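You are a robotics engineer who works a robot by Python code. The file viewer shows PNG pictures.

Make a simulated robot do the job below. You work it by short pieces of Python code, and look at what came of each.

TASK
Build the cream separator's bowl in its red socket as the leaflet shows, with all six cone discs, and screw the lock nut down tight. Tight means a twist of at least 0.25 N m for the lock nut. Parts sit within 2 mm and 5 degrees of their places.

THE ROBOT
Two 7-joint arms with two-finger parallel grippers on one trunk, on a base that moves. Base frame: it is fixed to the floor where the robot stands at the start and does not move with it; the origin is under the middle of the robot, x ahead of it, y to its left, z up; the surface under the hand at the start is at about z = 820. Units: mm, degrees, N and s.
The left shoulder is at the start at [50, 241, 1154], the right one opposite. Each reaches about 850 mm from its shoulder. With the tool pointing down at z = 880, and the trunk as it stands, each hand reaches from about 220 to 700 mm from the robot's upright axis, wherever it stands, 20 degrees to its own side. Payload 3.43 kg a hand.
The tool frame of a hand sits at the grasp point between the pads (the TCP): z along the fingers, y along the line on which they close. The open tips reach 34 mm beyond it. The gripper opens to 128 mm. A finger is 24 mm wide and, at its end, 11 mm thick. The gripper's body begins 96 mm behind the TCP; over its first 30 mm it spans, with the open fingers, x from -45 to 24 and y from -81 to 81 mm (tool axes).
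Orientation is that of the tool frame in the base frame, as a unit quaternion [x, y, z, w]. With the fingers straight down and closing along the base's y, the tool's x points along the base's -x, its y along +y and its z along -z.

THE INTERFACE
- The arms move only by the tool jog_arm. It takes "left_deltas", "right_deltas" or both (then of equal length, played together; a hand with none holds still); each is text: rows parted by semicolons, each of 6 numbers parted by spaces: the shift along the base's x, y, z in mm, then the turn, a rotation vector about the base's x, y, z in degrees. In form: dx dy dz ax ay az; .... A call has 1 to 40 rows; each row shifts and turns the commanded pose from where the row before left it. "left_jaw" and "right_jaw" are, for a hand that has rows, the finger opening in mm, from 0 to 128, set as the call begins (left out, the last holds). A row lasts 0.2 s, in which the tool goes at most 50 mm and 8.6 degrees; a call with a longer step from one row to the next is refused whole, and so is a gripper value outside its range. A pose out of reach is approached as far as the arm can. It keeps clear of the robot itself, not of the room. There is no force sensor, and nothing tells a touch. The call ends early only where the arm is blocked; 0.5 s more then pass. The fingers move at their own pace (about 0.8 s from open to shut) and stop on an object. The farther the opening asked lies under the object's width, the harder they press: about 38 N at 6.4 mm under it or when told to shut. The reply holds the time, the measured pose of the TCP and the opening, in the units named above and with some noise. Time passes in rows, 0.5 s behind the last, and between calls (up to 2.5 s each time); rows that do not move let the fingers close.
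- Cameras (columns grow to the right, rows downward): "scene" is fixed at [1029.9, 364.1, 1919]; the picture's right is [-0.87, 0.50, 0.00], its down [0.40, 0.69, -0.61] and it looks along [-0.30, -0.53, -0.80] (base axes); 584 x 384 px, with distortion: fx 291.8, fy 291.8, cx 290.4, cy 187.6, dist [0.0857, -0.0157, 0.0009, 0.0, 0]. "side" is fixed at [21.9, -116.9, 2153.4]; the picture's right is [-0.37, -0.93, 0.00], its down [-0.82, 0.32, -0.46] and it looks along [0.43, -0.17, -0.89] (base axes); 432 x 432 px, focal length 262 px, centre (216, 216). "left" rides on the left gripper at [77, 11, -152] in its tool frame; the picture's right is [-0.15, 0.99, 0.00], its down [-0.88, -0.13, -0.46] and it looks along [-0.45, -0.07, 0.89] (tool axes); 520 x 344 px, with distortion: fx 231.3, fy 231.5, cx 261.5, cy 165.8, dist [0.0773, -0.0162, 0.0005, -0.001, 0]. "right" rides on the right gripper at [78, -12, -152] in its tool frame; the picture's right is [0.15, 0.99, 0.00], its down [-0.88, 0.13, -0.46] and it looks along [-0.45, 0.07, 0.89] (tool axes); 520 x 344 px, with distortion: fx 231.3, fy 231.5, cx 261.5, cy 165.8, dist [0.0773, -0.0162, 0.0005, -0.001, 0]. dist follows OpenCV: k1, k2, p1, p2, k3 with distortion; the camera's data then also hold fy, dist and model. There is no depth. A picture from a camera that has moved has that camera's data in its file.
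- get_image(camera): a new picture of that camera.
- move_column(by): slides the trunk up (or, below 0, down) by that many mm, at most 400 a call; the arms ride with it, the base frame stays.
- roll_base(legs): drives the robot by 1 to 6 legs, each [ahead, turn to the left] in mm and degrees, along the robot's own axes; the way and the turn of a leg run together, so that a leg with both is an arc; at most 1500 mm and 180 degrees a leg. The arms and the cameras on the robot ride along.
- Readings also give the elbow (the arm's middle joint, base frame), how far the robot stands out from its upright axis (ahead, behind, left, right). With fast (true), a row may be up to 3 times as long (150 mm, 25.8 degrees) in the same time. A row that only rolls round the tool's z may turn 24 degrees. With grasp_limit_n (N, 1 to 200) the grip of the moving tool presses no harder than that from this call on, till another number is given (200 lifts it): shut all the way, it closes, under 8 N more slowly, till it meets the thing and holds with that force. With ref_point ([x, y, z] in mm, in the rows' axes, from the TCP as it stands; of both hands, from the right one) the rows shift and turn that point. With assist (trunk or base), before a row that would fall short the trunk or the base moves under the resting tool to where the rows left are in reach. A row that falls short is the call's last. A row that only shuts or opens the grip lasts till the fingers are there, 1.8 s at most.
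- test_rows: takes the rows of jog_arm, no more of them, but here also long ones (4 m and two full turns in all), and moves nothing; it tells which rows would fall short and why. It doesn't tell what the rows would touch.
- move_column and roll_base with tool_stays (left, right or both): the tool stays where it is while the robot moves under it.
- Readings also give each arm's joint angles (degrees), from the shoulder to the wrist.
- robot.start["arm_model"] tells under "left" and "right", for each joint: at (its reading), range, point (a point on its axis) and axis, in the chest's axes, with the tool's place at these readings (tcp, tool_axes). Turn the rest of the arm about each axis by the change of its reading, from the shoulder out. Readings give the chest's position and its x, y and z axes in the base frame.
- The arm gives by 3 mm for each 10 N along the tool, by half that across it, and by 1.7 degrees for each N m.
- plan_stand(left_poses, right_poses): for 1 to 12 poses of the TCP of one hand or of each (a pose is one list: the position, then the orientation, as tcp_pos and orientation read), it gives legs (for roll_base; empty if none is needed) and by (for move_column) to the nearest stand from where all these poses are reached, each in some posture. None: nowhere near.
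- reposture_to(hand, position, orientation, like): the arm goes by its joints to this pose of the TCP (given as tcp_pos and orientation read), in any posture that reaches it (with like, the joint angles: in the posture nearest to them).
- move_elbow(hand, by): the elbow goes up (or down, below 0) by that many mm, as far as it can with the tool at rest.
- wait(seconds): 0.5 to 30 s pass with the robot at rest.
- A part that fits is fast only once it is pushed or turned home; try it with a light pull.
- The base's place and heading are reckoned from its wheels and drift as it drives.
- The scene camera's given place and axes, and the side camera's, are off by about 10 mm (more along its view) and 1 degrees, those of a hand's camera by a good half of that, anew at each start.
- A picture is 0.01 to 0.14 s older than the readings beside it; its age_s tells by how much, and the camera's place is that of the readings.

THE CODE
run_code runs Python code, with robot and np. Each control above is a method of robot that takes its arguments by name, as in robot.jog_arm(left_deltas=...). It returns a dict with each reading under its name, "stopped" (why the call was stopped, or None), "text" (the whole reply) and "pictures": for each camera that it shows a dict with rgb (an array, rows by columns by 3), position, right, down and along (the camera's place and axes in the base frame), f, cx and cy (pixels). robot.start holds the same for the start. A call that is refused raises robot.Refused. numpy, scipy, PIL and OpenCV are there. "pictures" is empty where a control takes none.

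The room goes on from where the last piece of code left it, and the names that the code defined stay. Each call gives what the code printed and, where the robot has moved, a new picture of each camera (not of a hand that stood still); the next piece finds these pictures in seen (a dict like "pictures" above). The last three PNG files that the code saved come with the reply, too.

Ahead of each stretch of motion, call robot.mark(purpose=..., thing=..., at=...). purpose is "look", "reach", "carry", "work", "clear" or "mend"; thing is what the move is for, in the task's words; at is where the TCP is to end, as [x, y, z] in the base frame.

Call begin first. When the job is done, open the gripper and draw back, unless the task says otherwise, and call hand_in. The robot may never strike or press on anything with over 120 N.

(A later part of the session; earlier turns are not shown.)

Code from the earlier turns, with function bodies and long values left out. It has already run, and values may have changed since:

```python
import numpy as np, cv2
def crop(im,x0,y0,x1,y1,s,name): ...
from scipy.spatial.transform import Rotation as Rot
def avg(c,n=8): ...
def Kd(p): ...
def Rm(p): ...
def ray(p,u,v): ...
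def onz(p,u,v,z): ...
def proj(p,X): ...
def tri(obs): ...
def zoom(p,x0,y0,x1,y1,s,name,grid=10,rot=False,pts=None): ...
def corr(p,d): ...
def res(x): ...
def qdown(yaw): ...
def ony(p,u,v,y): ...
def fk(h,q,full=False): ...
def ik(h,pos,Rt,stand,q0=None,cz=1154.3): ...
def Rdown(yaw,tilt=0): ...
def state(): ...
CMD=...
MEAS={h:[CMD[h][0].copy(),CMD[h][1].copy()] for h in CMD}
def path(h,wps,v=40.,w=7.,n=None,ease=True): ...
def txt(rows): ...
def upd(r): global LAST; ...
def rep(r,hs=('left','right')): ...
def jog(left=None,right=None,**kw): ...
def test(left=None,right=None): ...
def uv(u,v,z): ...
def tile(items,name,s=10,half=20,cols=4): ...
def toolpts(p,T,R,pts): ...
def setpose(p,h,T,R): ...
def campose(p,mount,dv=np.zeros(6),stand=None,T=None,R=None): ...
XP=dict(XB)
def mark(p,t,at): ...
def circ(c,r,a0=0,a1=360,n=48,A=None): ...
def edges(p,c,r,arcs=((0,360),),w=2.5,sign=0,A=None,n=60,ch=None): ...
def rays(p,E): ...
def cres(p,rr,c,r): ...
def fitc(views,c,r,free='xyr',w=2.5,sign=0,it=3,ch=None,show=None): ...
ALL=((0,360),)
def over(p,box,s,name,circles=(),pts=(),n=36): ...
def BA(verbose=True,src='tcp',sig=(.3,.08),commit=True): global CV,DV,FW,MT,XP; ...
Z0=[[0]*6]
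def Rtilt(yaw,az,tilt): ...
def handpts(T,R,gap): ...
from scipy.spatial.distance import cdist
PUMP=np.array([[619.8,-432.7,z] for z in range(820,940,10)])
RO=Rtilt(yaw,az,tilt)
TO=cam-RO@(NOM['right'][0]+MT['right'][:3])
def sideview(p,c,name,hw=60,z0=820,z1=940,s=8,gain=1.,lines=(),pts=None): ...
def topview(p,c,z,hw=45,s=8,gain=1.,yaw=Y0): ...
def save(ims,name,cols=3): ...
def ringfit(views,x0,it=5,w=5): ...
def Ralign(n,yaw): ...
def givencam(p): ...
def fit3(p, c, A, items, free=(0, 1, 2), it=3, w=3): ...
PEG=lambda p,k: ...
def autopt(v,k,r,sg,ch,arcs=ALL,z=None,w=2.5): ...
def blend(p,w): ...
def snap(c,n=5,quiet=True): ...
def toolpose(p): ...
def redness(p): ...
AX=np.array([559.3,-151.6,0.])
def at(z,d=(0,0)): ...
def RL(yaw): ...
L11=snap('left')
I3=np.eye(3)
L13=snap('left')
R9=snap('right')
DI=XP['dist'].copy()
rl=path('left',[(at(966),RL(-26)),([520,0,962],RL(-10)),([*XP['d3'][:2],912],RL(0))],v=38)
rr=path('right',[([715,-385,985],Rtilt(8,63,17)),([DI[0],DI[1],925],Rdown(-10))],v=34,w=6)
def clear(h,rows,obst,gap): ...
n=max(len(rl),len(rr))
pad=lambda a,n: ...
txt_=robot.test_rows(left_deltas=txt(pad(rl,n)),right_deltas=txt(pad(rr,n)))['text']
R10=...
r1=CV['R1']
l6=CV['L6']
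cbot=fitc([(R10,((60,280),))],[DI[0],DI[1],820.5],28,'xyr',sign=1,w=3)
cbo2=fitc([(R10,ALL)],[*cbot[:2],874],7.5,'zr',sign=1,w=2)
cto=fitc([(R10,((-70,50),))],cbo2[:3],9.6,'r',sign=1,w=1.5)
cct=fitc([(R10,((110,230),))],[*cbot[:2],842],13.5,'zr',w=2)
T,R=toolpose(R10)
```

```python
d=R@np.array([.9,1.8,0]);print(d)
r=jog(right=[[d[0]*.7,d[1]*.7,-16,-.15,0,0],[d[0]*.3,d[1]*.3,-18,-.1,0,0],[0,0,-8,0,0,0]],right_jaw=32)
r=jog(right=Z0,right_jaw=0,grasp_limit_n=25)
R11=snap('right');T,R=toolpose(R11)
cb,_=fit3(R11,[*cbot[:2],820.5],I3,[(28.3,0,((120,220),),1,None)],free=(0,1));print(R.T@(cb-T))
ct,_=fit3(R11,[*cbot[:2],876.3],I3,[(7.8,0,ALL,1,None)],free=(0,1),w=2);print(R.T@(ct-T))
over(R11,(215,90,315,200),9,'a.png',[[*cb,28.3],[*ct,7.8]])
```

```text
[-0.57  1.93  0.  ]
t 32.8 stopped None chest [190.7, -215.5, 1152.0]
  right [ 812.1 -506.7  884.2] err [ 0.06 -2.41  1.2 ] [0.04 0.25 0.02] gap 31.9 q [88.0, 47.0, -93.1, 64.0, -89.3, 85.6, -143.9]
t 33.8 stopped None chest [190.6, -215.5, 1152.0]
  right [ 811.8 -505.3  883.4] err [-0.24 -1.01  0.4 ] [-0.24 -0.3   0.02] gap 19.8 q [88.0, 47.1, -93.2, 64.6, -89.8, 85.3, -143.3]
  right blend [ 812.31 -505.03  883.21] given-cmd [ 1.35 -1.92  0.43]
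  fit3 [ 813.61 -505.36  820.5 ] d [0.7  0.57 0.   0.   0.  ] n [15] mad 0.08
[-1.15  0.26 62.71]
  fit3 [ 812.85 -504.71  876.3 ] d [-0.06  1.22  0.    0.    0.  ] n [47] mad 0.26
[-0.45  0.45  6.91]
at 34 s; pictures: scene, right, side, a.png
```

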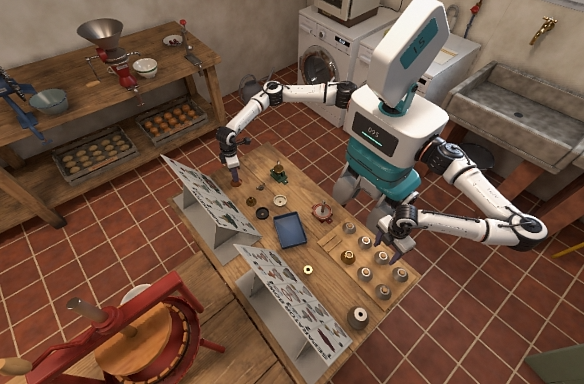

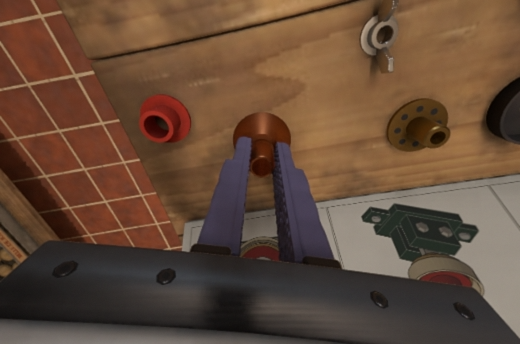

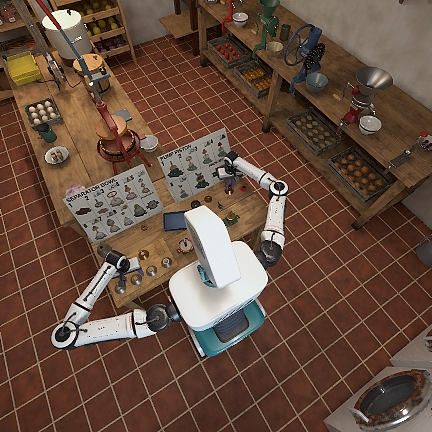

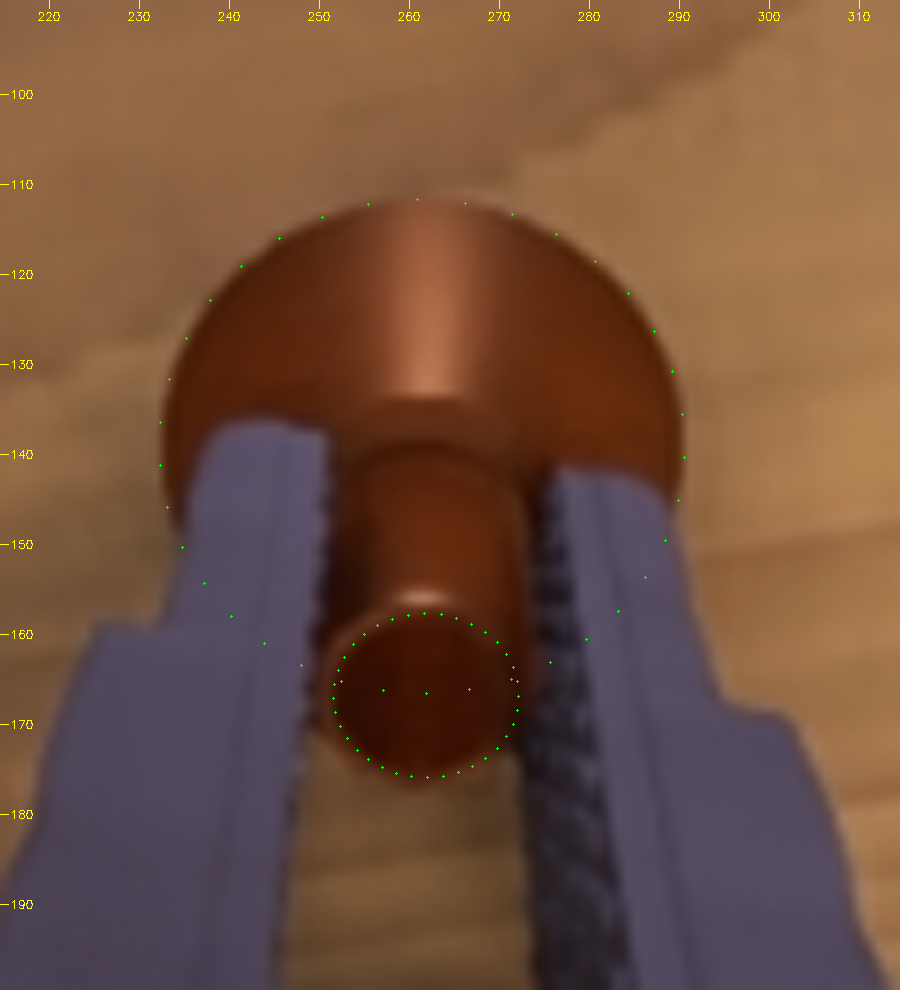

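```python
mark('carry','distributor',at(908))
p0=CMD['right'][0];Rr=CMD['right'][1]
rr=path('right',[(p0+[-6,8,50],None),([690,-335,995],None),(at(995,(-.6,0)),None)],v=38)
print(clear('right',rr,PUMP,20))
r=jog(right=rr)
R12=snap('right');T,R=toolpose(R12)
cb,_=fit3(R12,T+R@[-1.15,.26,62.7],I3,[(28.3,0,((120,220),),0,None)],free=(0,1),w=1.5);print(R.T@(cb-T))
over(R12,(205,70,325,200),8,'a.png',[[*cb,28.3],[*at(852),38]])
```

```text
95.0
t 37.0 stopped None chest [190.7, -216.1, 1153.6]
  right [ 558.  -153.5  994.3] err [-0.7 -1.9 -0.7] [-0.09  0.03 -0.1 ] gap 19.6 q [101.7, 13.9, -88.3, 102.8, -77.8, 92.1, -71.5]
  right blend [ 558.76 -152.64  994.89] given-cmd [ 0.93 -2.25  0.28]
  fit3 [ 559.92 -152.87  932.19] d [-0.    0.02  0.    0.    0.  ] n [16] mad 0.1
[-1.15  0.28 62.7 ]
at 37 s; pictures: scene, right, side, a.png
```

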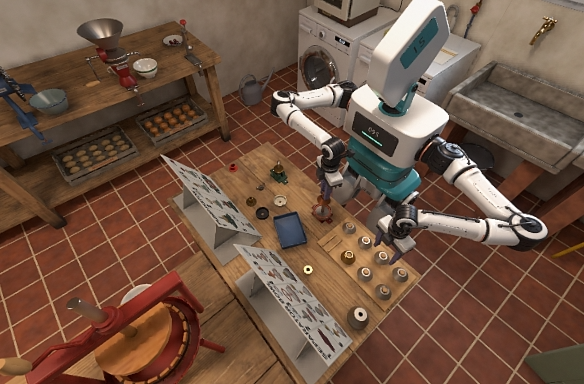

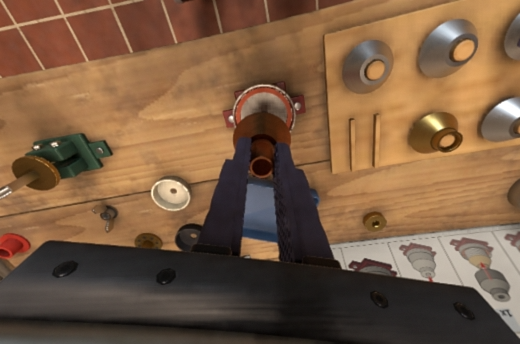

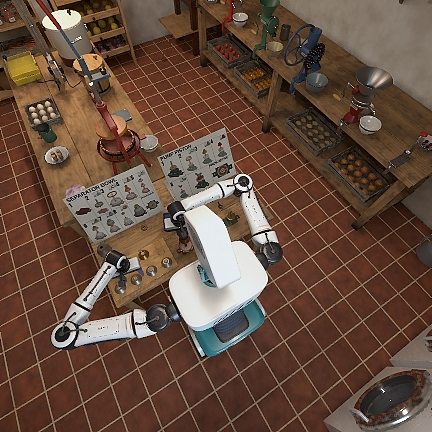

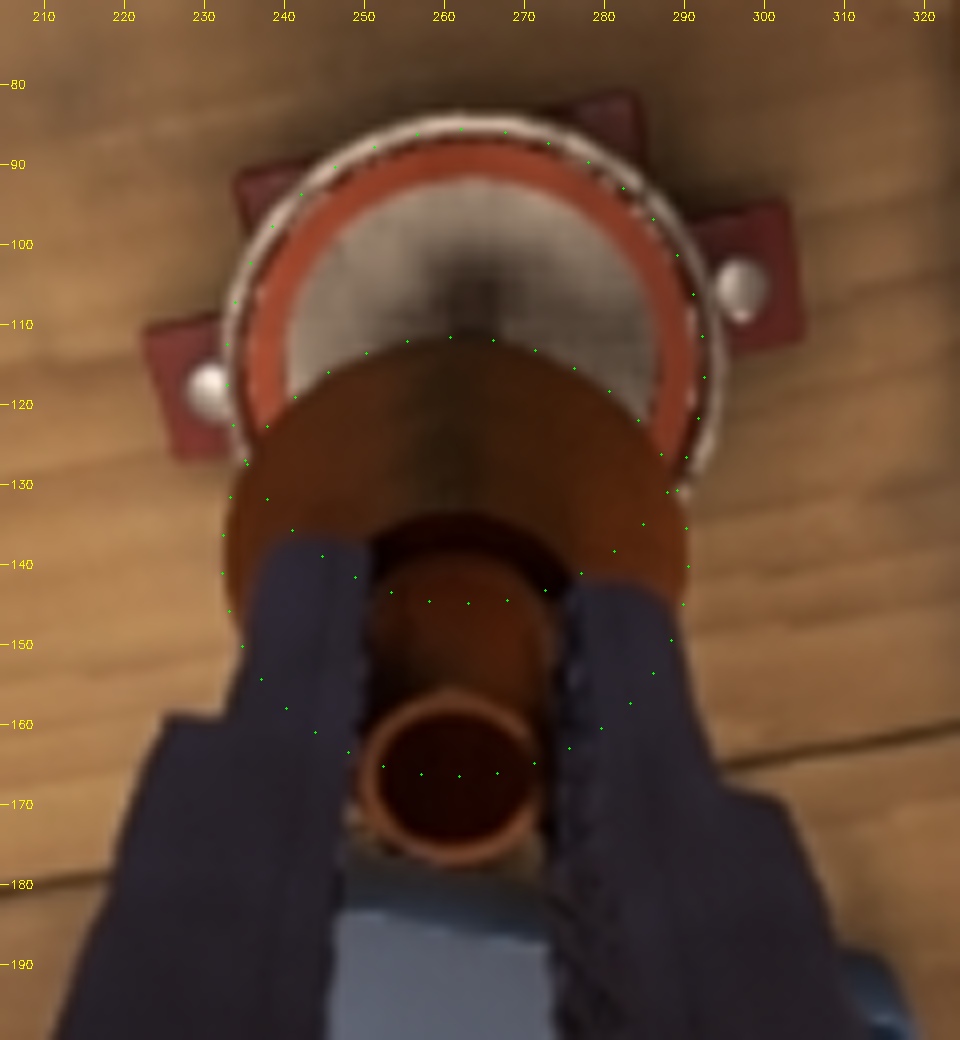

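```python
ct,_=fit3(R12,T+R@[-.45,.45,6.9],I3,[(7.7,0,ALL,1,None)],free=(0,1),w=2);print(R.T@(ct-T))
rm,_=fit3(R12,at(852),I3,[(37.9,0,((85,265),),1,None)],free=(0,1),w=2)
rm2,_=fit3(R12,at(852),I3,[(40.4,0,((85,265),),-1,None)],free=(0,1),w=2)
x=fitc([(R12,((85,265),))],at(852),37.9,'xyr',sign=1,w=1.5)
x=fitc([(R12,((85,265),))],at(852),40.4,'xyr',sign=-1,w=1.5)
print('cone-rim',cb-rm,cb-rm2,'tube-rim',ct-rm)
for k in['d1','d2']: print(k,PEG(R12,k))
L15=snap('left')
zoom(L15,0,170,110,290,8,'a.png',pts=proj(L15,circ(at(852),38)))
```

```text
fit3 [ 559.16 -152.45  987.99] d [-0.12 -0.15  0.    0.    0.  ] n [57] mad 0.38
[-0.36  0.28  6.9 ]
  fit3 [ 559.26 -150.39  852.  ] d [-0.04  1.21  0.    0.    0.  ] n [30] mad 0.13
  fit3 [ 559.75 -150.51  852.  ] d [0.45 1.09 0.   0.   0.  ] n [28] mad 0.12
  fit [ 559.56 -150.44  852.     38.13] n 30 mad 0.12
  fit [ 559.48 -150.49  852.     40.18] n 28 mad 0.1
cone-rim [ 0.66 -2.48 80.19] [ 0.17 -2.36 80.19] tube-rim [ -0.1   -2.07 135.99]
  fit3 [506.83 -27.71 864.6 ] d [0.33 1.37 0.   0.   0.  ] n [60] mad 0.01
d1 [0.33 1.37 0.  ]
  fit3 [491.68  56.12 864.6 ] d [0.55 1.64 0.   0.   0.  ] n [60] mad 0.12
d2 [0.55 1.64 0.  ]
  left blend [476.65 137.16 911.6 ] given-cmd [ 1.06 -0.53 -0.72]
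at 37 s; pictures: a.png
```

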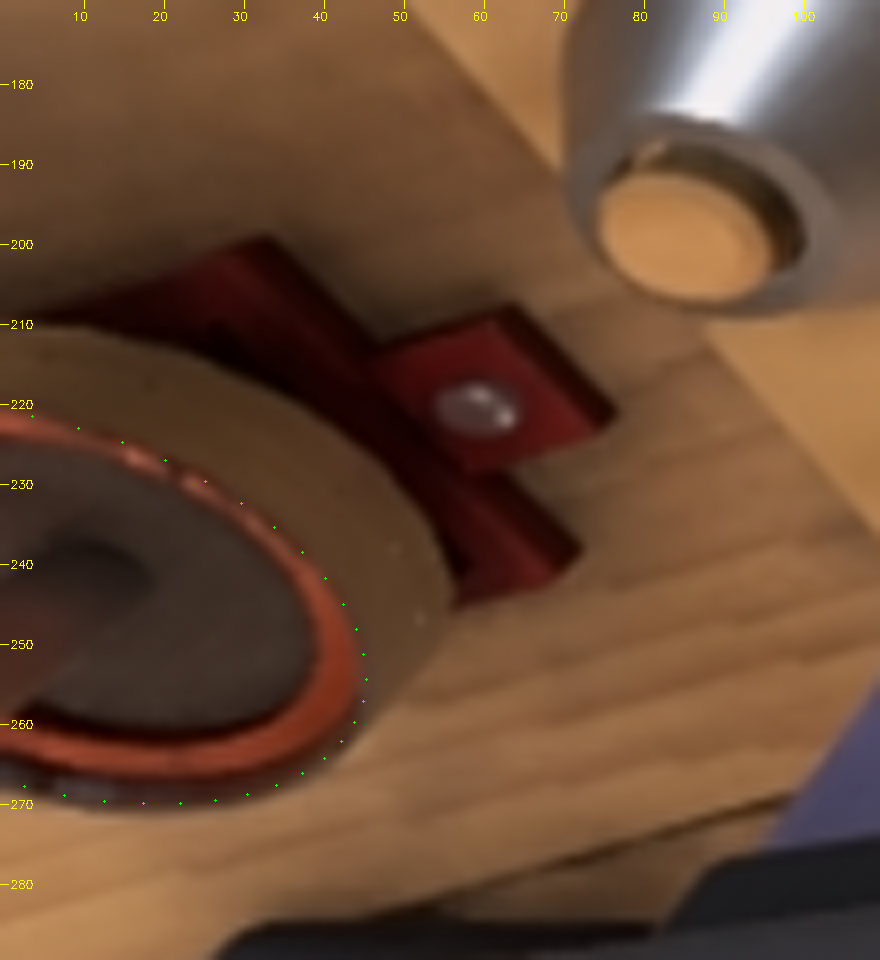

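```python
r=jog(right=[[-.3,2.2,-4,0,0,0],[0,0,-8,0,0,0],[0,0,-10,0,0,0],[0,0,-10,0,0,0],[0,0,-8,0,0,0]])
R13=snap('right');T,R=toolpose(R13)
cb,_=fit3(R13,T+R@[-1.15,.26,62.7],I3,[(28.3,0,((120,220),),0,None)],free=(0,1),w=1.5);print(R.T@(cb-T))
rm,_=fit3(R13,at(852),I3,[(38.1,0,((100,240),),1,None),(40.2,0,((100,240),),-1,None)],free=(0,1),w=2);print(cb-rm)
over(R13,(205,70,325,200),8,'a.png',[[*cb,28.3],[*rm,38]])
```

```text
t 38.4 stopped None chest [190.8, -216.2, 1153.6]
  right [ 557.2 -150.5  956.4] err [-1.2 -1.1  1.4] [-0.09  0.03  0.02] gap 19.6 q [98.1, 13.3, -91.5, 103.6, -82.2, 88.8, -70.8]
  right blend [ 557.75 -150.2   955.94] given-cmd [-1.39 -2.11  2.37]
  fit3 [ 558.94 -150.54  893.24] d [ 0.05 -0.07  0.    0.    0.  ] n [16] mad 0.07
[-1.21  0.2  62.7 ]
  fit3 [ 559.33 -151.15  852.  ] d [0.03 0.45 0.   0.   0.  ] n [23, 23] mad 0.09
[-0.39  0.61 41.24]
at 38 s; pictures: scene, right, side, a.png
```

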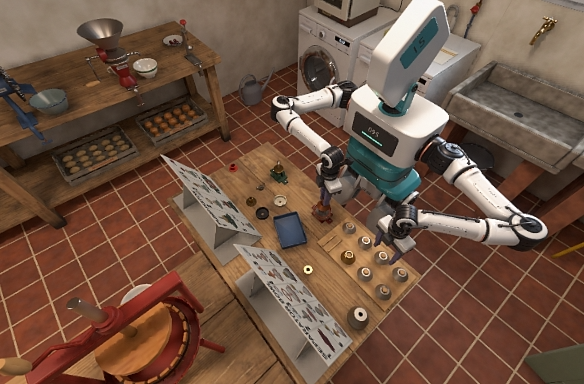

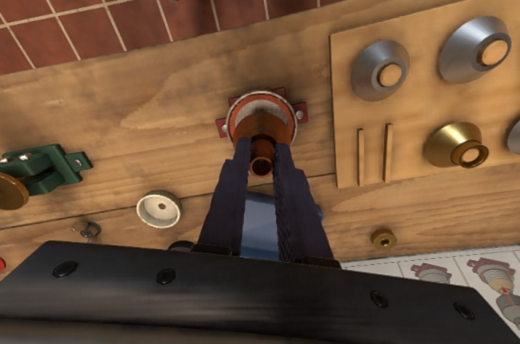

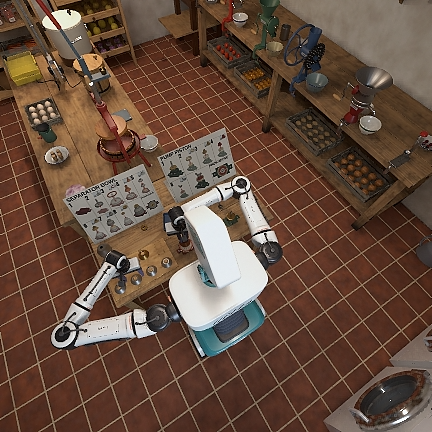

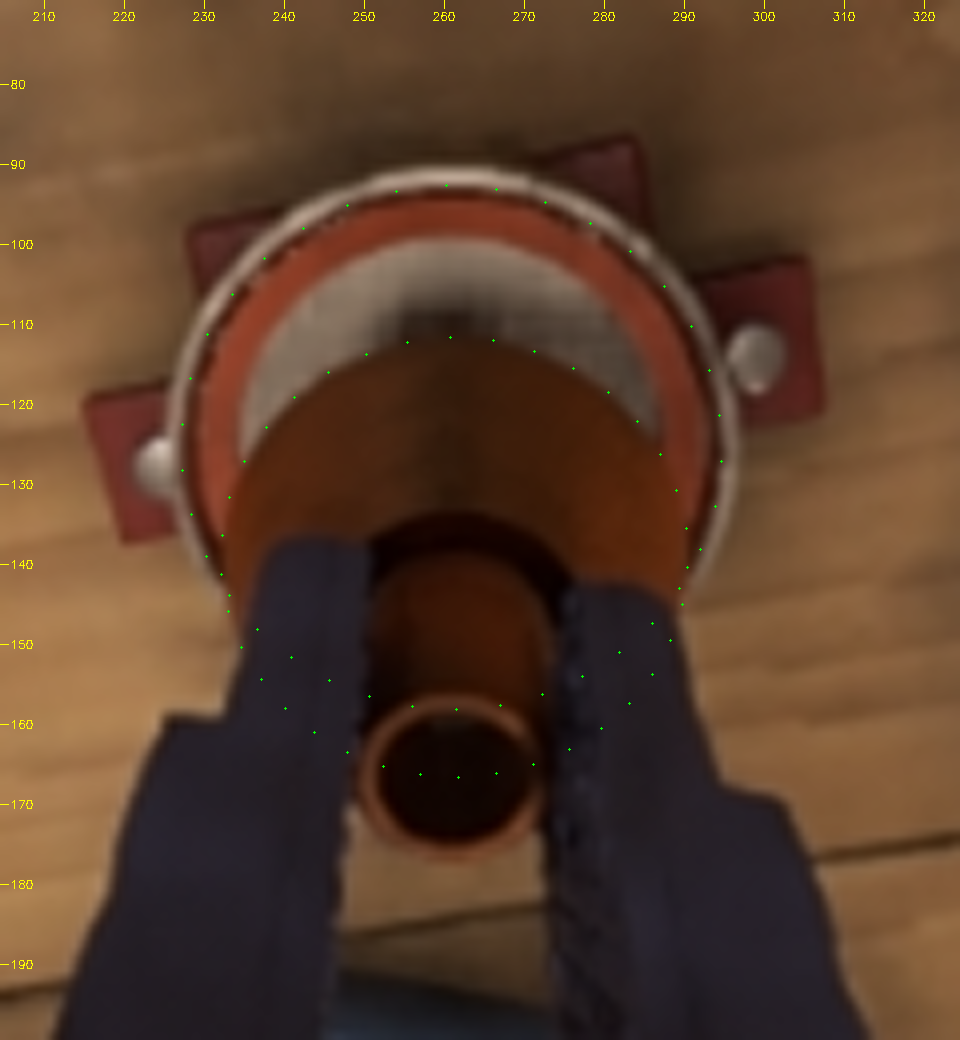

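```python
r=jog(right=[[.45,-.6,-4,0,0,0],[0,0,-7,0,0,0],[0,0,-9,0,0,0]])
if MEAS['right'][0][2]-CMD['right'][0][2]<3.5:
    r=jog(right=[[0,0,-11,0,0,0],[0,0,-11,0,0,0],[0,0,-6.5,0,0,0]])
R14=snap('right');T,R=toolpose(R14)
cb,_=fit3(R14,T+R@[-1.15,.26,62.7],I3,[(28.3,0,((120,220),),0,None)],free=(0,1),w=1.5);print(R.T@(cb-T))
rm,_=fit3(R14,at(852),I3,[(38.1,0,((100,240),),1,None),(40.2,0,((100,240),),-1,None)],free=(0,1),w=2);print(cb-rm)
over(R14,(205,80,325,210),8,'a.png',[[*cb,28.3],[*rm,38]])
```

```text
t 39.4 stopped None chest [190.7, -216.1, 1153.6]
  right [ 559.3 -151.5  935.4] err [ 0.45 -1.5   0.4 ] [-0.09  0.03 -0.1 ] gap 19.6 q [96.2, 13.4, -93.2, 104.0, -84.5, 87.1, -70.6]
t 40.3 stopped None chest [190.3, -216.0, 1154.5]
  right [ 558.2 -152.5  907. ] err [-0.65 -2.5   0.5 ] [ 0.02  0.02 -0.1 ] gap 19.6 q [94.1, 13.1, -96.3, 104.0, -87.3, 84.1, -70.3]
  right blend [ 558.46 -150.69  907.11] given-cmd [-0.92 -0.25  1.92]
  fit3 [ 559.89 -150.99  844.4 ] d [ 0.28 -0.13  0.    0.    0.  ] n [16] mad 0.08
[-1.45  0.18 62.7 ]
  fit3 [ 559.87 -151.35  852.  ] d [0.57 0.25 0.   0.   0.  ] n [23, 23] mad 0.08
[ 0.02  0.36 -7.6 ]
at 40 s; pictures: scene, right, side, a.png
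```

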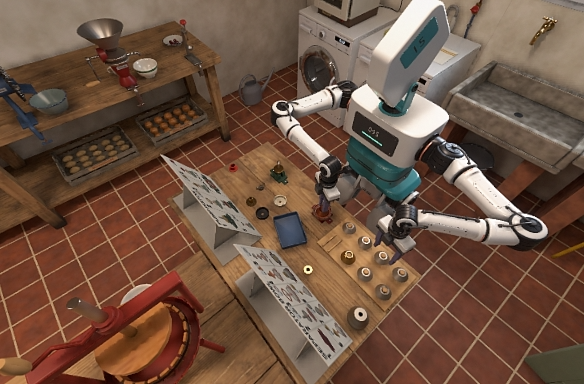

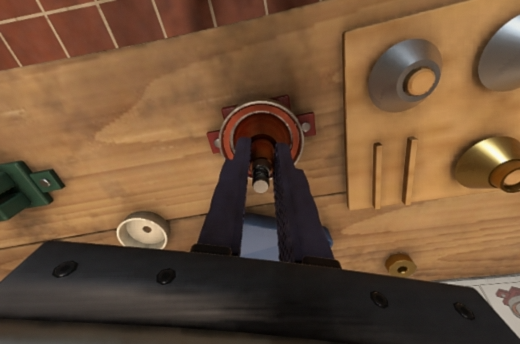

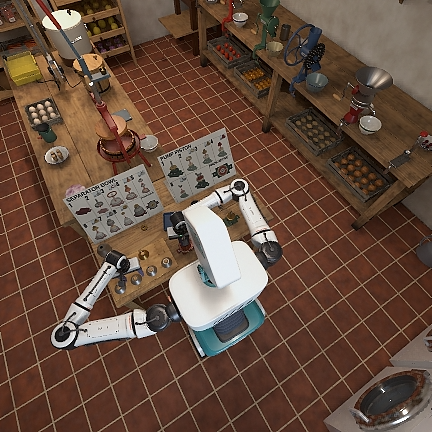

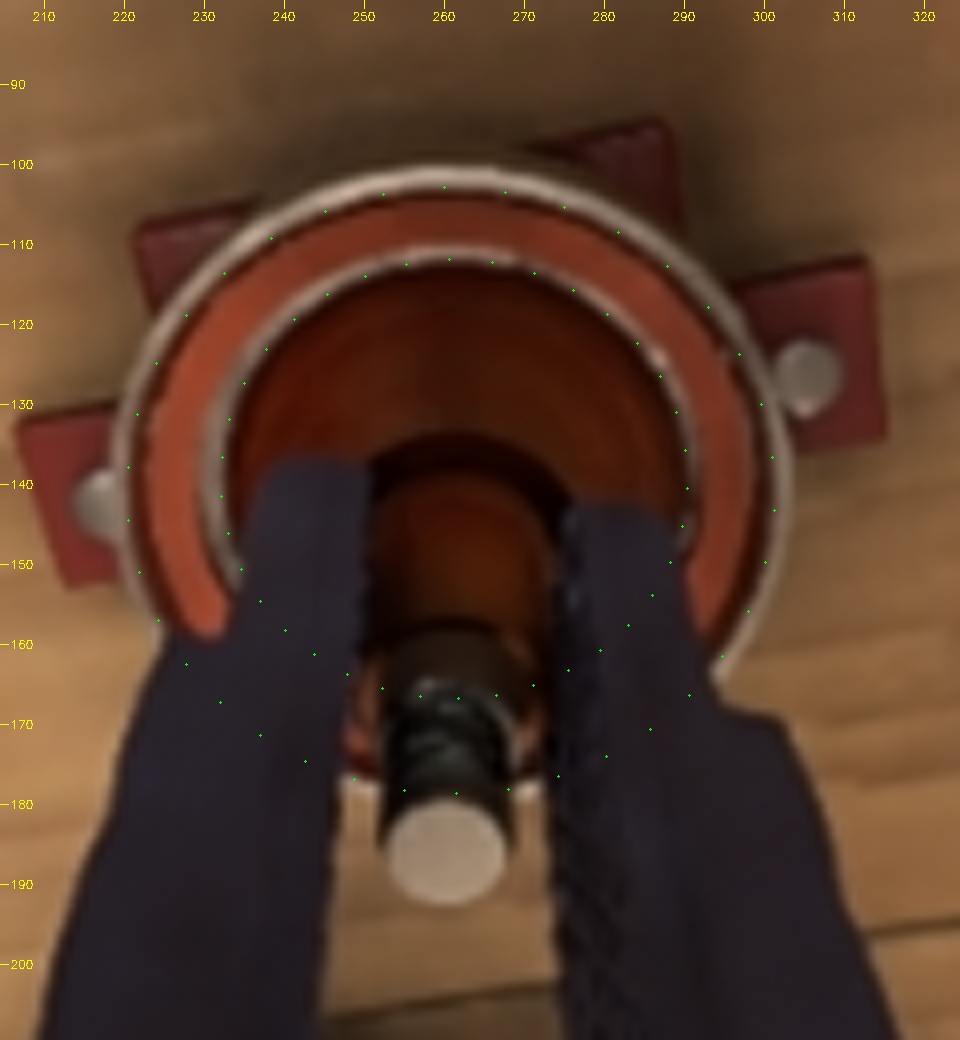

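```python
def disc_on_peg(p,k):
    c,_=fit3(p,[*XP[k][:2],864.2],I3,[(9.3,0,ALL,-1,[1,0,-1])],free=(0,1))
    c2,_=fit3(p,[*c[:2],839.7],I3,[(28.9,0,((60,300),),1,[1,0,-1])],free=(0,1),w=2)
    T,R=toolpose(p);print(' peg-T',c-T,'rim-T',c2-T);return c2-T
d=disc_on_peg(L15,'d3')
mark('clear','distributor',TO)
r=jog(right=Z0,right_jaw=44)
p0=CMD['right'][0]
rr=path('right',[(p0+[0,-2,62],None),([600,-270,965],Rtilt(15,63,24)),(TO,RO)],v=36,w=7)
print(len(rr),clear('right',rr,PUMP,44))
rl=path('left',[(CMD['left'][0]+[d[0],d[1],d[2]+29.3],None)],v=15)
r=jog(right=rr,left=np.vstack([np.zeros((len(rr)-len(rl),6)),rl]))
R15=snap('right');L16=snap('left')
sideview(R15,AX,'a.png',hw=55,z0=800,z1=935,s=8,gain=1.3)
d=disc_on_peg(L16,'d3')
zoom(L16,180,100,320,220,7,'b.png')
```

```text
fit3 [475.42 137.84 864.2 ] d [-0.76  0.15  0.    0.    0.  ] n [60] mad 0.11
  fit3 [475.77 138.   839.7 ] d [0.35 0.15 0.   0.   0.  ] n [40] mad 0.1
 peg-T [ -1.24   0.68 -47.4 ] rim-T [ -0.88   0.84 -71.9 ]
t 40.8 stopped None chest [190.5, -215.9, 1154.4]
  right [ 557.4 -150.   906.4] err [-1.45  0.   -0.1 ] [ 0.01 -0.09 -0.1 ] gap 43.3 q [94.1, 13.1, -96.4, 104.1, -87.5, 84.0, -70.2]
11 52.0
t 43.6 stopped None chest [190.4, -215.9, 1154.5]
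  left [475.1 137.6 868.4] err [-0.2  -0.92 -1.  ] [-0.01  0.38  0.01] gap 72.8 q [93.7, 74.2, -105.0, 129.2, 83.4, -80.6, 46.2]
  right [ 626.3 -329.7  949.4] err [-0.53  0.55 -0.15] [ 0.06 -0.21  0.16] gap 43.3 q [80.9, 74.9, -83.6, 127.2, -84.6, 53.3, -147.7]
  right blend [ 626.4  -330.4   949.65] given-cmd [-1.18 -1.15  0.54]
  left blend [474.98 137.74 868.9 ] given-cmd [-0.28 -1.41 -0.4 ]
  fit3 [475.53 138.37 864.2 ] d [-0.65  0.68  0.    0.    0.  ] n [60] mad 0.15
  fit3 [475.84 138.39 839.7 ] d [0.31 0.02 0.   0.   0.  ] n [39] mad 0.09
 peg-T [ 0.56  0.63 -4.7 ] rim-T [  0.87   0.65 -29.2 ]
at 44 s; pictures: scene, right, left, side, a.png, b.png
```

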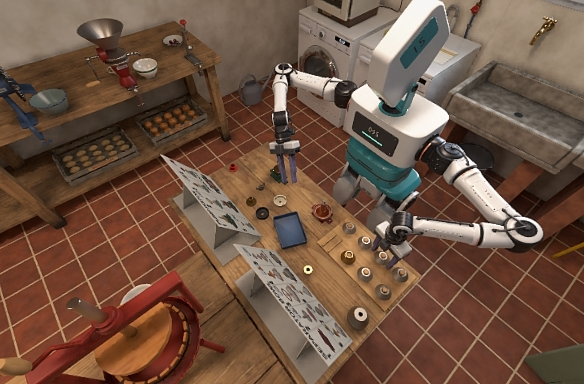

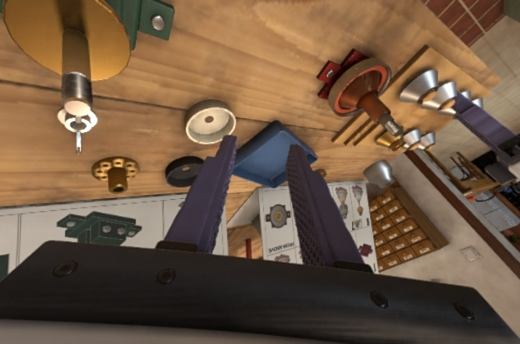

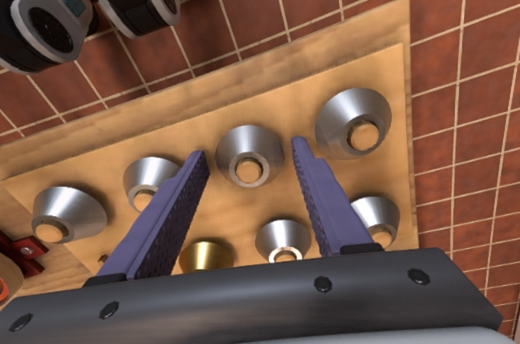

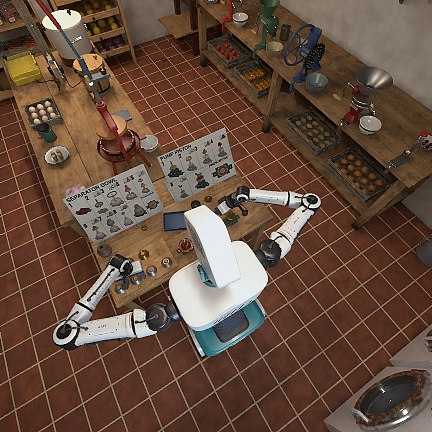

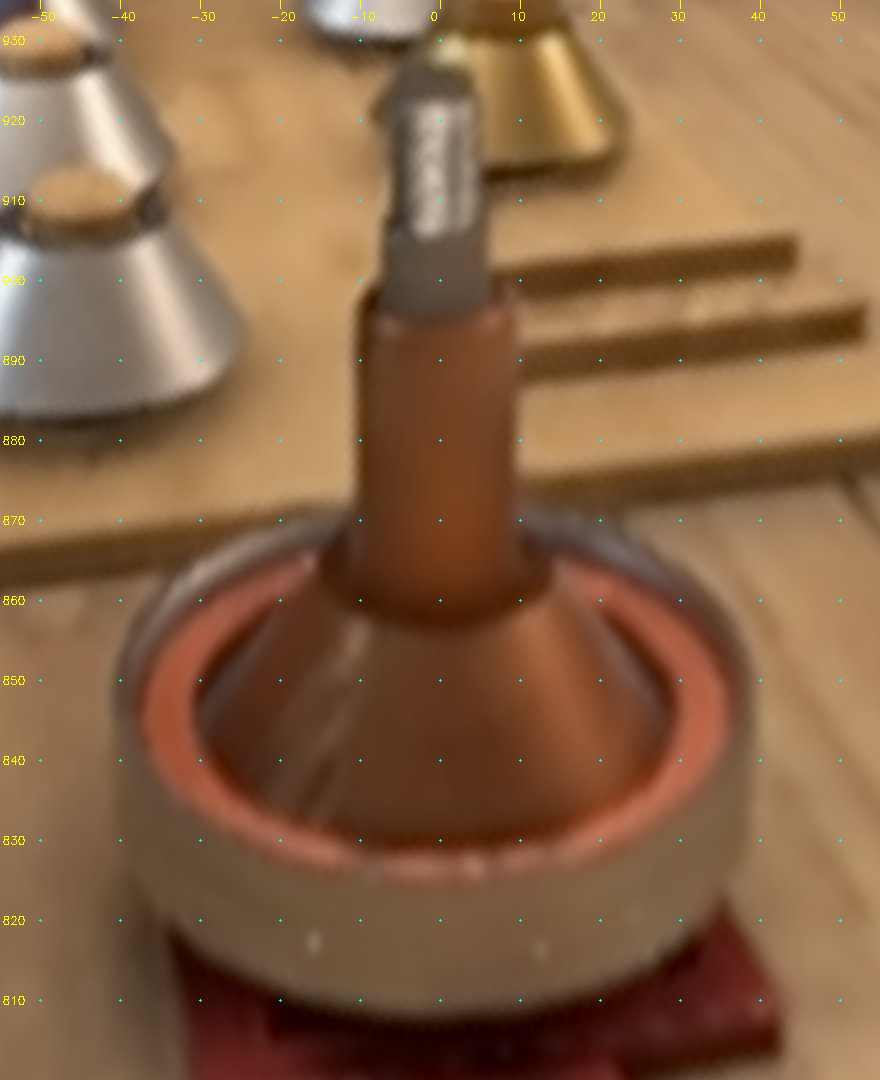

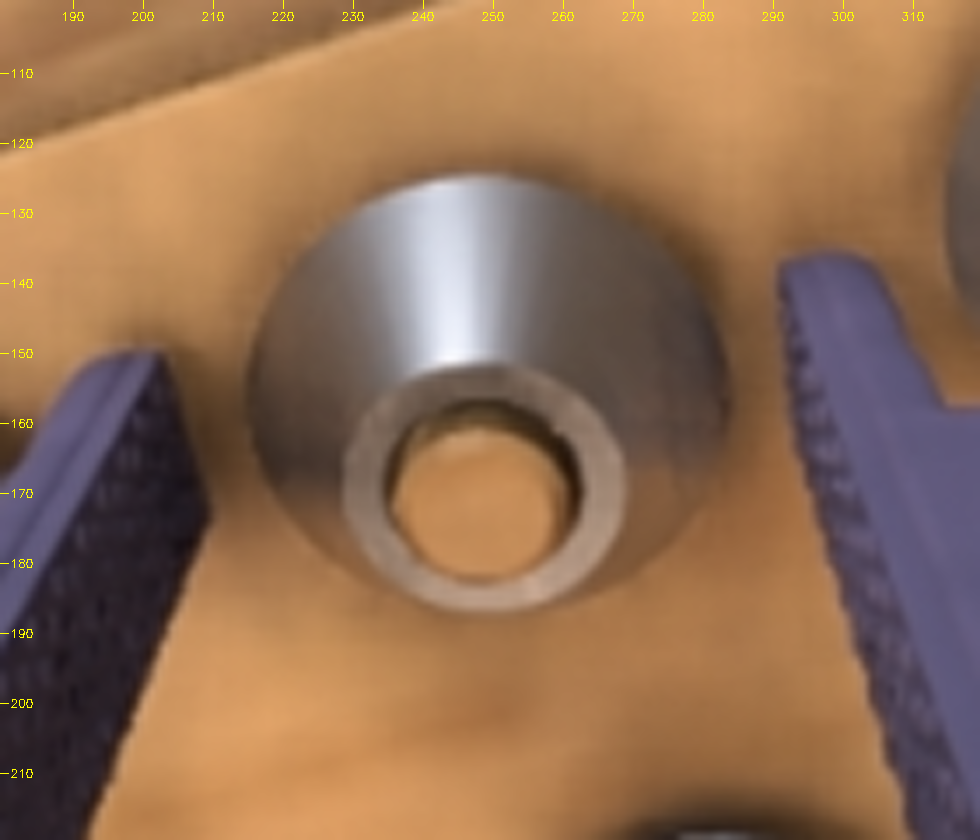

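```python
mark('reach','cone disc',CMD['left'][0])
r=jog(left=Z0,left_jaw=0,grasp_limit_n=14)
L17=snap('left')
d=disc_on_peg(L17,'d3')
zoom(L17,180,100,320,220,7,'b.png')
```

```text
t 45.7 stopped None chest [190.3, -215.8, 1154.5]
  left [474.9 137.7 868.9] err [-0.4  -0.82 -0.5 ] [-0.23 -0.08 -0.1 ] gap 56.1 q [93.6, 74.7, -104.9, 129.5, 83.2, -80.3, 46.0]
  left blend [474.92 137.65 868.93] given-cmd [-0.3  -1.87 -0.79]
  fit3 [475.4  138.36 864.2 ] d [-0.78  0.67  0.    0.    0.  ] n [58] mad 0.15
  fit3 [476.08 137.58 839.7 ] d [ 0.68 -0.78  0.    0.    0.  ] n [21] mad 0.09
 peg-T [ 0.48  0.71 -4.73] rim-T [  1.15  -0.07 -29.23]
at 46 s; pictures: scene, left, side, b.png
```

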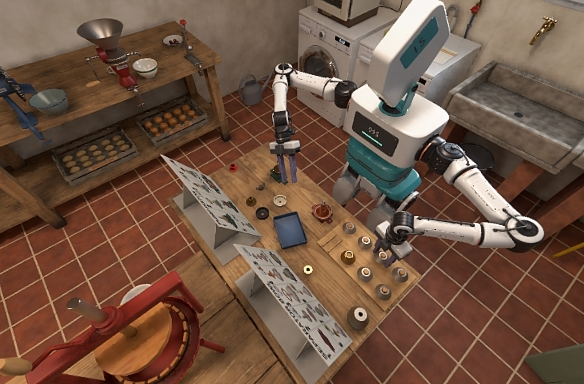

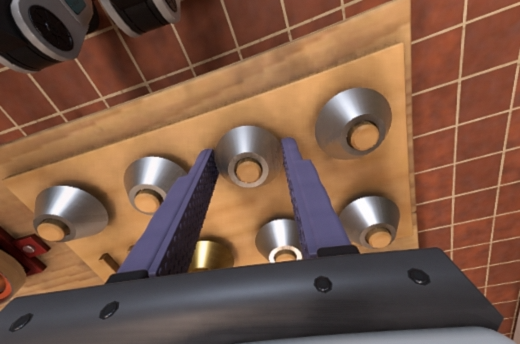

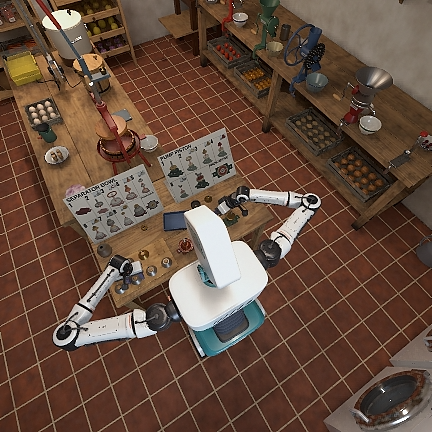

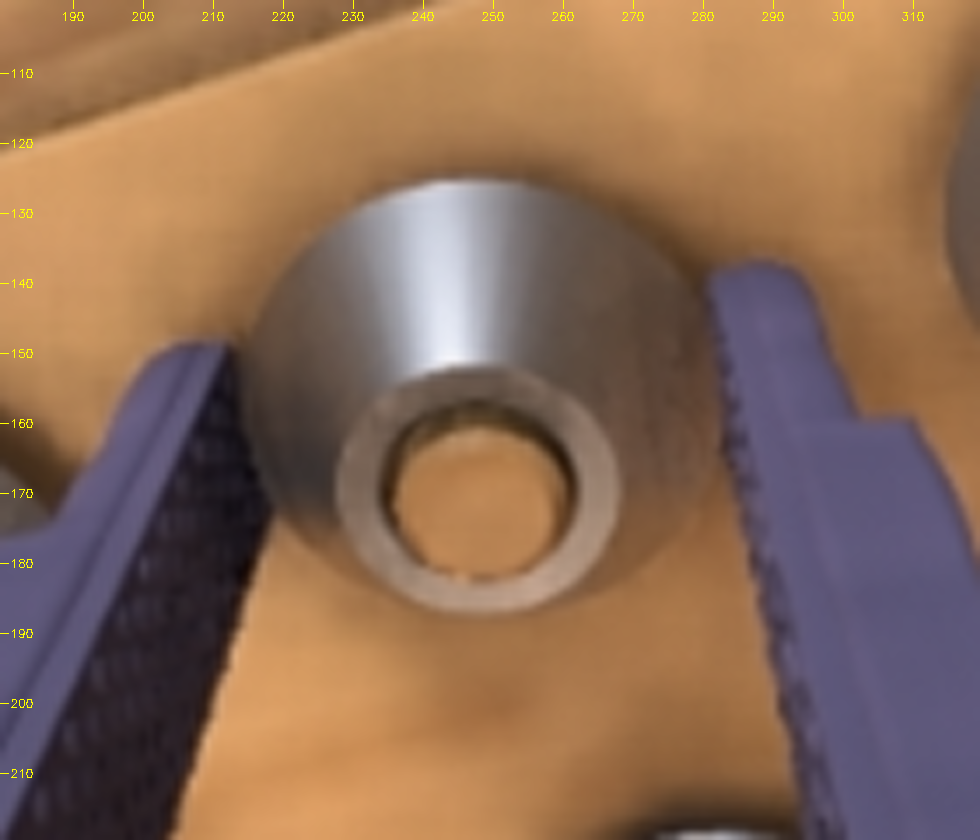

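```python
def carry_disc(zstop,dx=(-1.0,0.3),yaw=0):
    p0=CMD['left'][0]
    q=at(968,dx)
    mid=.5*(p0+q);mid[2]=962
    return path('left',[(p0+[0,0,16],None),(p0+[0,0,40],None),(mid,None),(q,RL(yaw)),(at(zstop,dx),None)],v=36)
def path2(h,wps,ns):
    # straight legs with given row counts, corners rounded by the arm's own lag
    out=[];T,R=CMD[h][0].copy(),CMD[h][1].copy()
    for (p,Rn),n in zip(wps,ns):
        Rn=R if Rn is None else Rn
        w=np.ones(n)/n if np.isscalar(n) else np.array(n,float)/np.sum(n)
        d=np.r_[np.array(p)-T,np.degrees(Rot.from_matrix(Rn@R.T).as_rotvec())]
        out+= [d*k for k in w];T,R=np.array(p,float),Rn
    return np.array(out)
def carry_disc(zstop,dx=(-1.0,0.3),yaw=0,ztop=970):
    p0=CMD['left'][0].copy();R0_=CMD['left'][1].copy()
    a=path2('left',[(p0+[0,0,34],None)],[[10,24]])
    CMD['left'][0]=p0+[0,0,34]
    q=at(ztop,dx);mid=.35*q+.65*p0;mid[2]=ztop-14
    b=path('left',[(mid,None),(q,RL(yaw))],v=40)
    CMD['left'][0]=q;CMD['left'][1]=RL(yaw)
    dz=ztop-zstop
    c=path2('left',[(at(zstop,dx),None)],[[10,22,14] if dz<46 else [8,20,18,8]])
    CMD['left'][0]=p0;CMD['left'][1]=R0_
    return np.vstack([a,b,c])
mark('carry','cone disc',at(888))
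rows=carry_disc(932);print(rows[:,:3].round())
r=jog(left=rows)
L18=snap('left');R16=snap('right')
sideview(R16,AX,'a.png',hw=55,z0=820,z1=945,s=8,gain=1.3)
zoom(L18,190,80,310,220,7,'b.png',pts=proj(L18,[at(923)]))
```

```text
[[  0.   0.  10.]
 [  0.   0.  24.]
 [  6. -20.  14.]
 [ 10. -33.  21.]
 [ 10. -34.  15.]
 [ 10. -36.   6.]
 [ 10. -36.   4.]
 [ 11. -37.   3.]
 [ 11. -38.   2.]
 [ 11. -39.   1.]
 [  5. -16.   0.]
 [  0.   0.  -8.]
 [  0.   0. -18.]
 [  0.   0. -12.]]
t 48.9 stopped None chest [190.5, -215.1, 1154.2]
  left [ 559.5 -153.4  929.6] err [ 1.2 -2.1 -2.4] [-0.    0.04 -0.21] gap 56.1 q [99.7, 14.8, -97.8, 105.7, 97.4, -82.4, 80.6]
  left blend [ 558.05 -152.28  931.17] given-cmd [-1.38 -1.02 -0.33]
  right blend [ 626.43 -330.6   949.5 ] given-cmd [-1.07 -1.55  0.26]
at 49 s; pictures: scene, left, side, a.png, b.png
```

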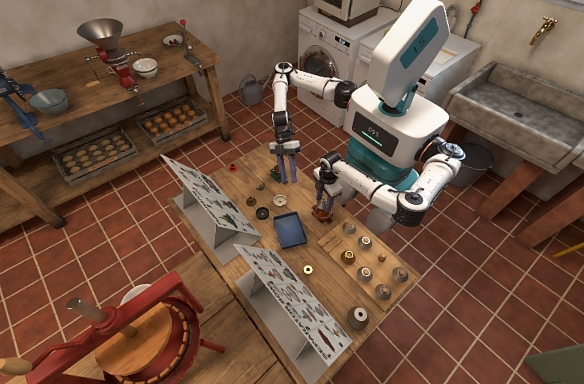

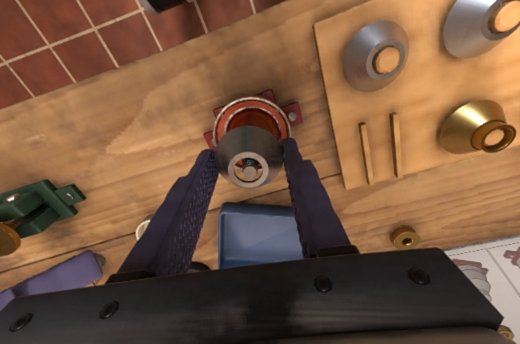

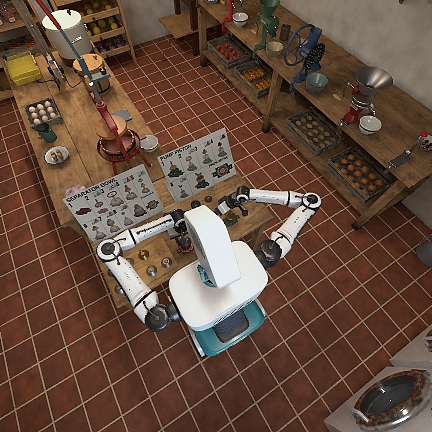

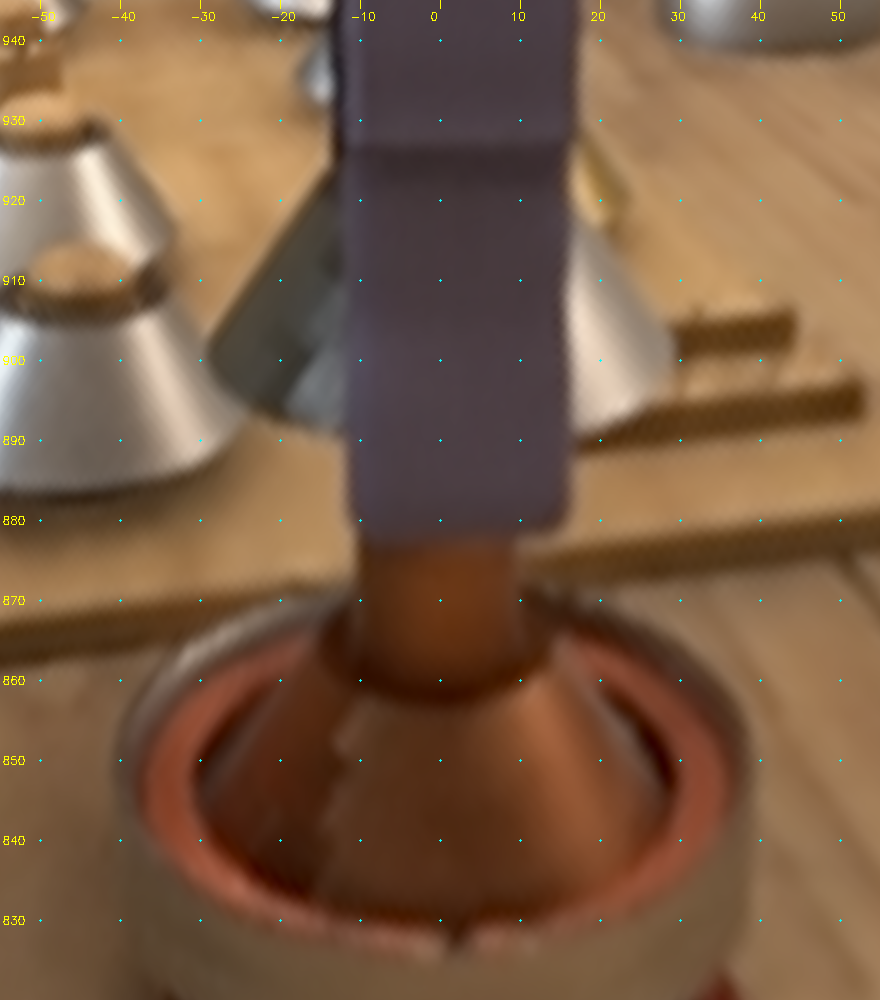

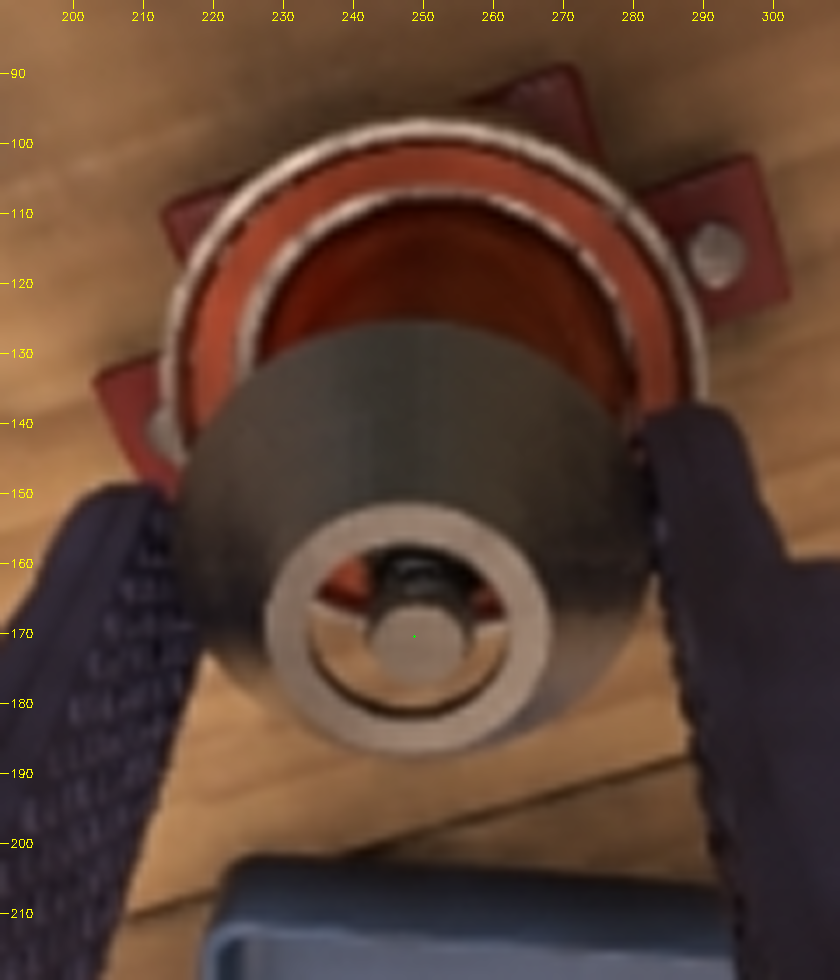

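```python
OBS=R15
def obs():
    p=snap('right');q=dict(p)
    for k in['position','right','down','along']: q[k]=OBS[k]
    return q
def disc_off(p,zt=7.2,yawl=0):
    T,R=toolpose(p)
    hole,_=fit3(p,T+R@[-1,0,zt],I3,[(10.7,0,ALL,1,None),(15.6,0,ALL,-1,None)],free=(0,1),w=2.5)
    a=180+yawl
    rm,_=fit3(p,at(852),I3,[(38.1,0,((a-75,a+75),),1,None),(40.2,0,((a-75,a+75),),-1,None)],free=(0,1),w=2.5)
    print(' hole in tool',R.T@(hole-T),'hole-rim',hole-rm)
    return hole,rm
hole,rm=disc_off(L18)
x=fitc([(L18,ALL)],hole,10.7,'xyr',sign=1,w=1.5);x=fitc([(L18,ALL)],hole,15.6,'xyr',sign=-1,w=1.5)
sp=fitc([(L18,ALL)],[*rm[:2],925],5,'yzr',w=1.5)
for p in (R14,L13,L11):
    rmx,_=fit3(p,at(852),I3,[(38.1,0,((100,230),),1,None),(40.2,0,((100,230),),-1,None)],free=(0,1),w=2.5)
    fitc([(p,ALL)],[*rmx[:2],924.5],5,'xyr',w=1.5)
over(L18,(190,80,310,220),7,'b.png',[[*hole,10.7],[*rm,38.1]])
```

```text
fit3 [ 558.54 -152.    923.97] d [-0.53  0.29  0.    0.    0.  ] n [59, 59] mad 0.23
  fit3 [ 558.93 -151.15  852.  ] d [-0.37  0.45  0.    0.    0.  ] n [25, 25] mad 0.09
 hole in tool [-0.47  0.29  7.2 ] hole-rim [-0.39 -0.84 71.97]
  fit [ 558.51 -152.06  923.97   10.92] n 58 mad 0.09
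  fit [ 558.31 -151.98  923.97   15.28] n 59 mad 0.07
  fit [ 558.93 -151.    925.92    4.9 ] n 56 mad 0.09
  fit3 [ 559.88 -151.37  852.  ] d [0.58 0.23 0.   0.   0.  ] n [21, 21] mad 0.08
  fit [ 560.66 -151.43  924.5     5.02] n 60 mad 0.08
  fit3 [ 558.72 -152.59  852.  ] d [-0.58 -0.99  0.    0.    0.  ] n [20, 20] mad 0.08
  fit [ 559.37 -152.85  924.5     5.  ] n 53 mad 0.08
  fit3 [ 559.04 -151.87  852.  ] d [-0.26 -0.27  0.    0.    0.  ] n [19, 19] mad 0.15
  fit [ 559.6  -152.14  924.5     5.08] n 51 mad 0.16
at 49 s; pictures: b.png
```

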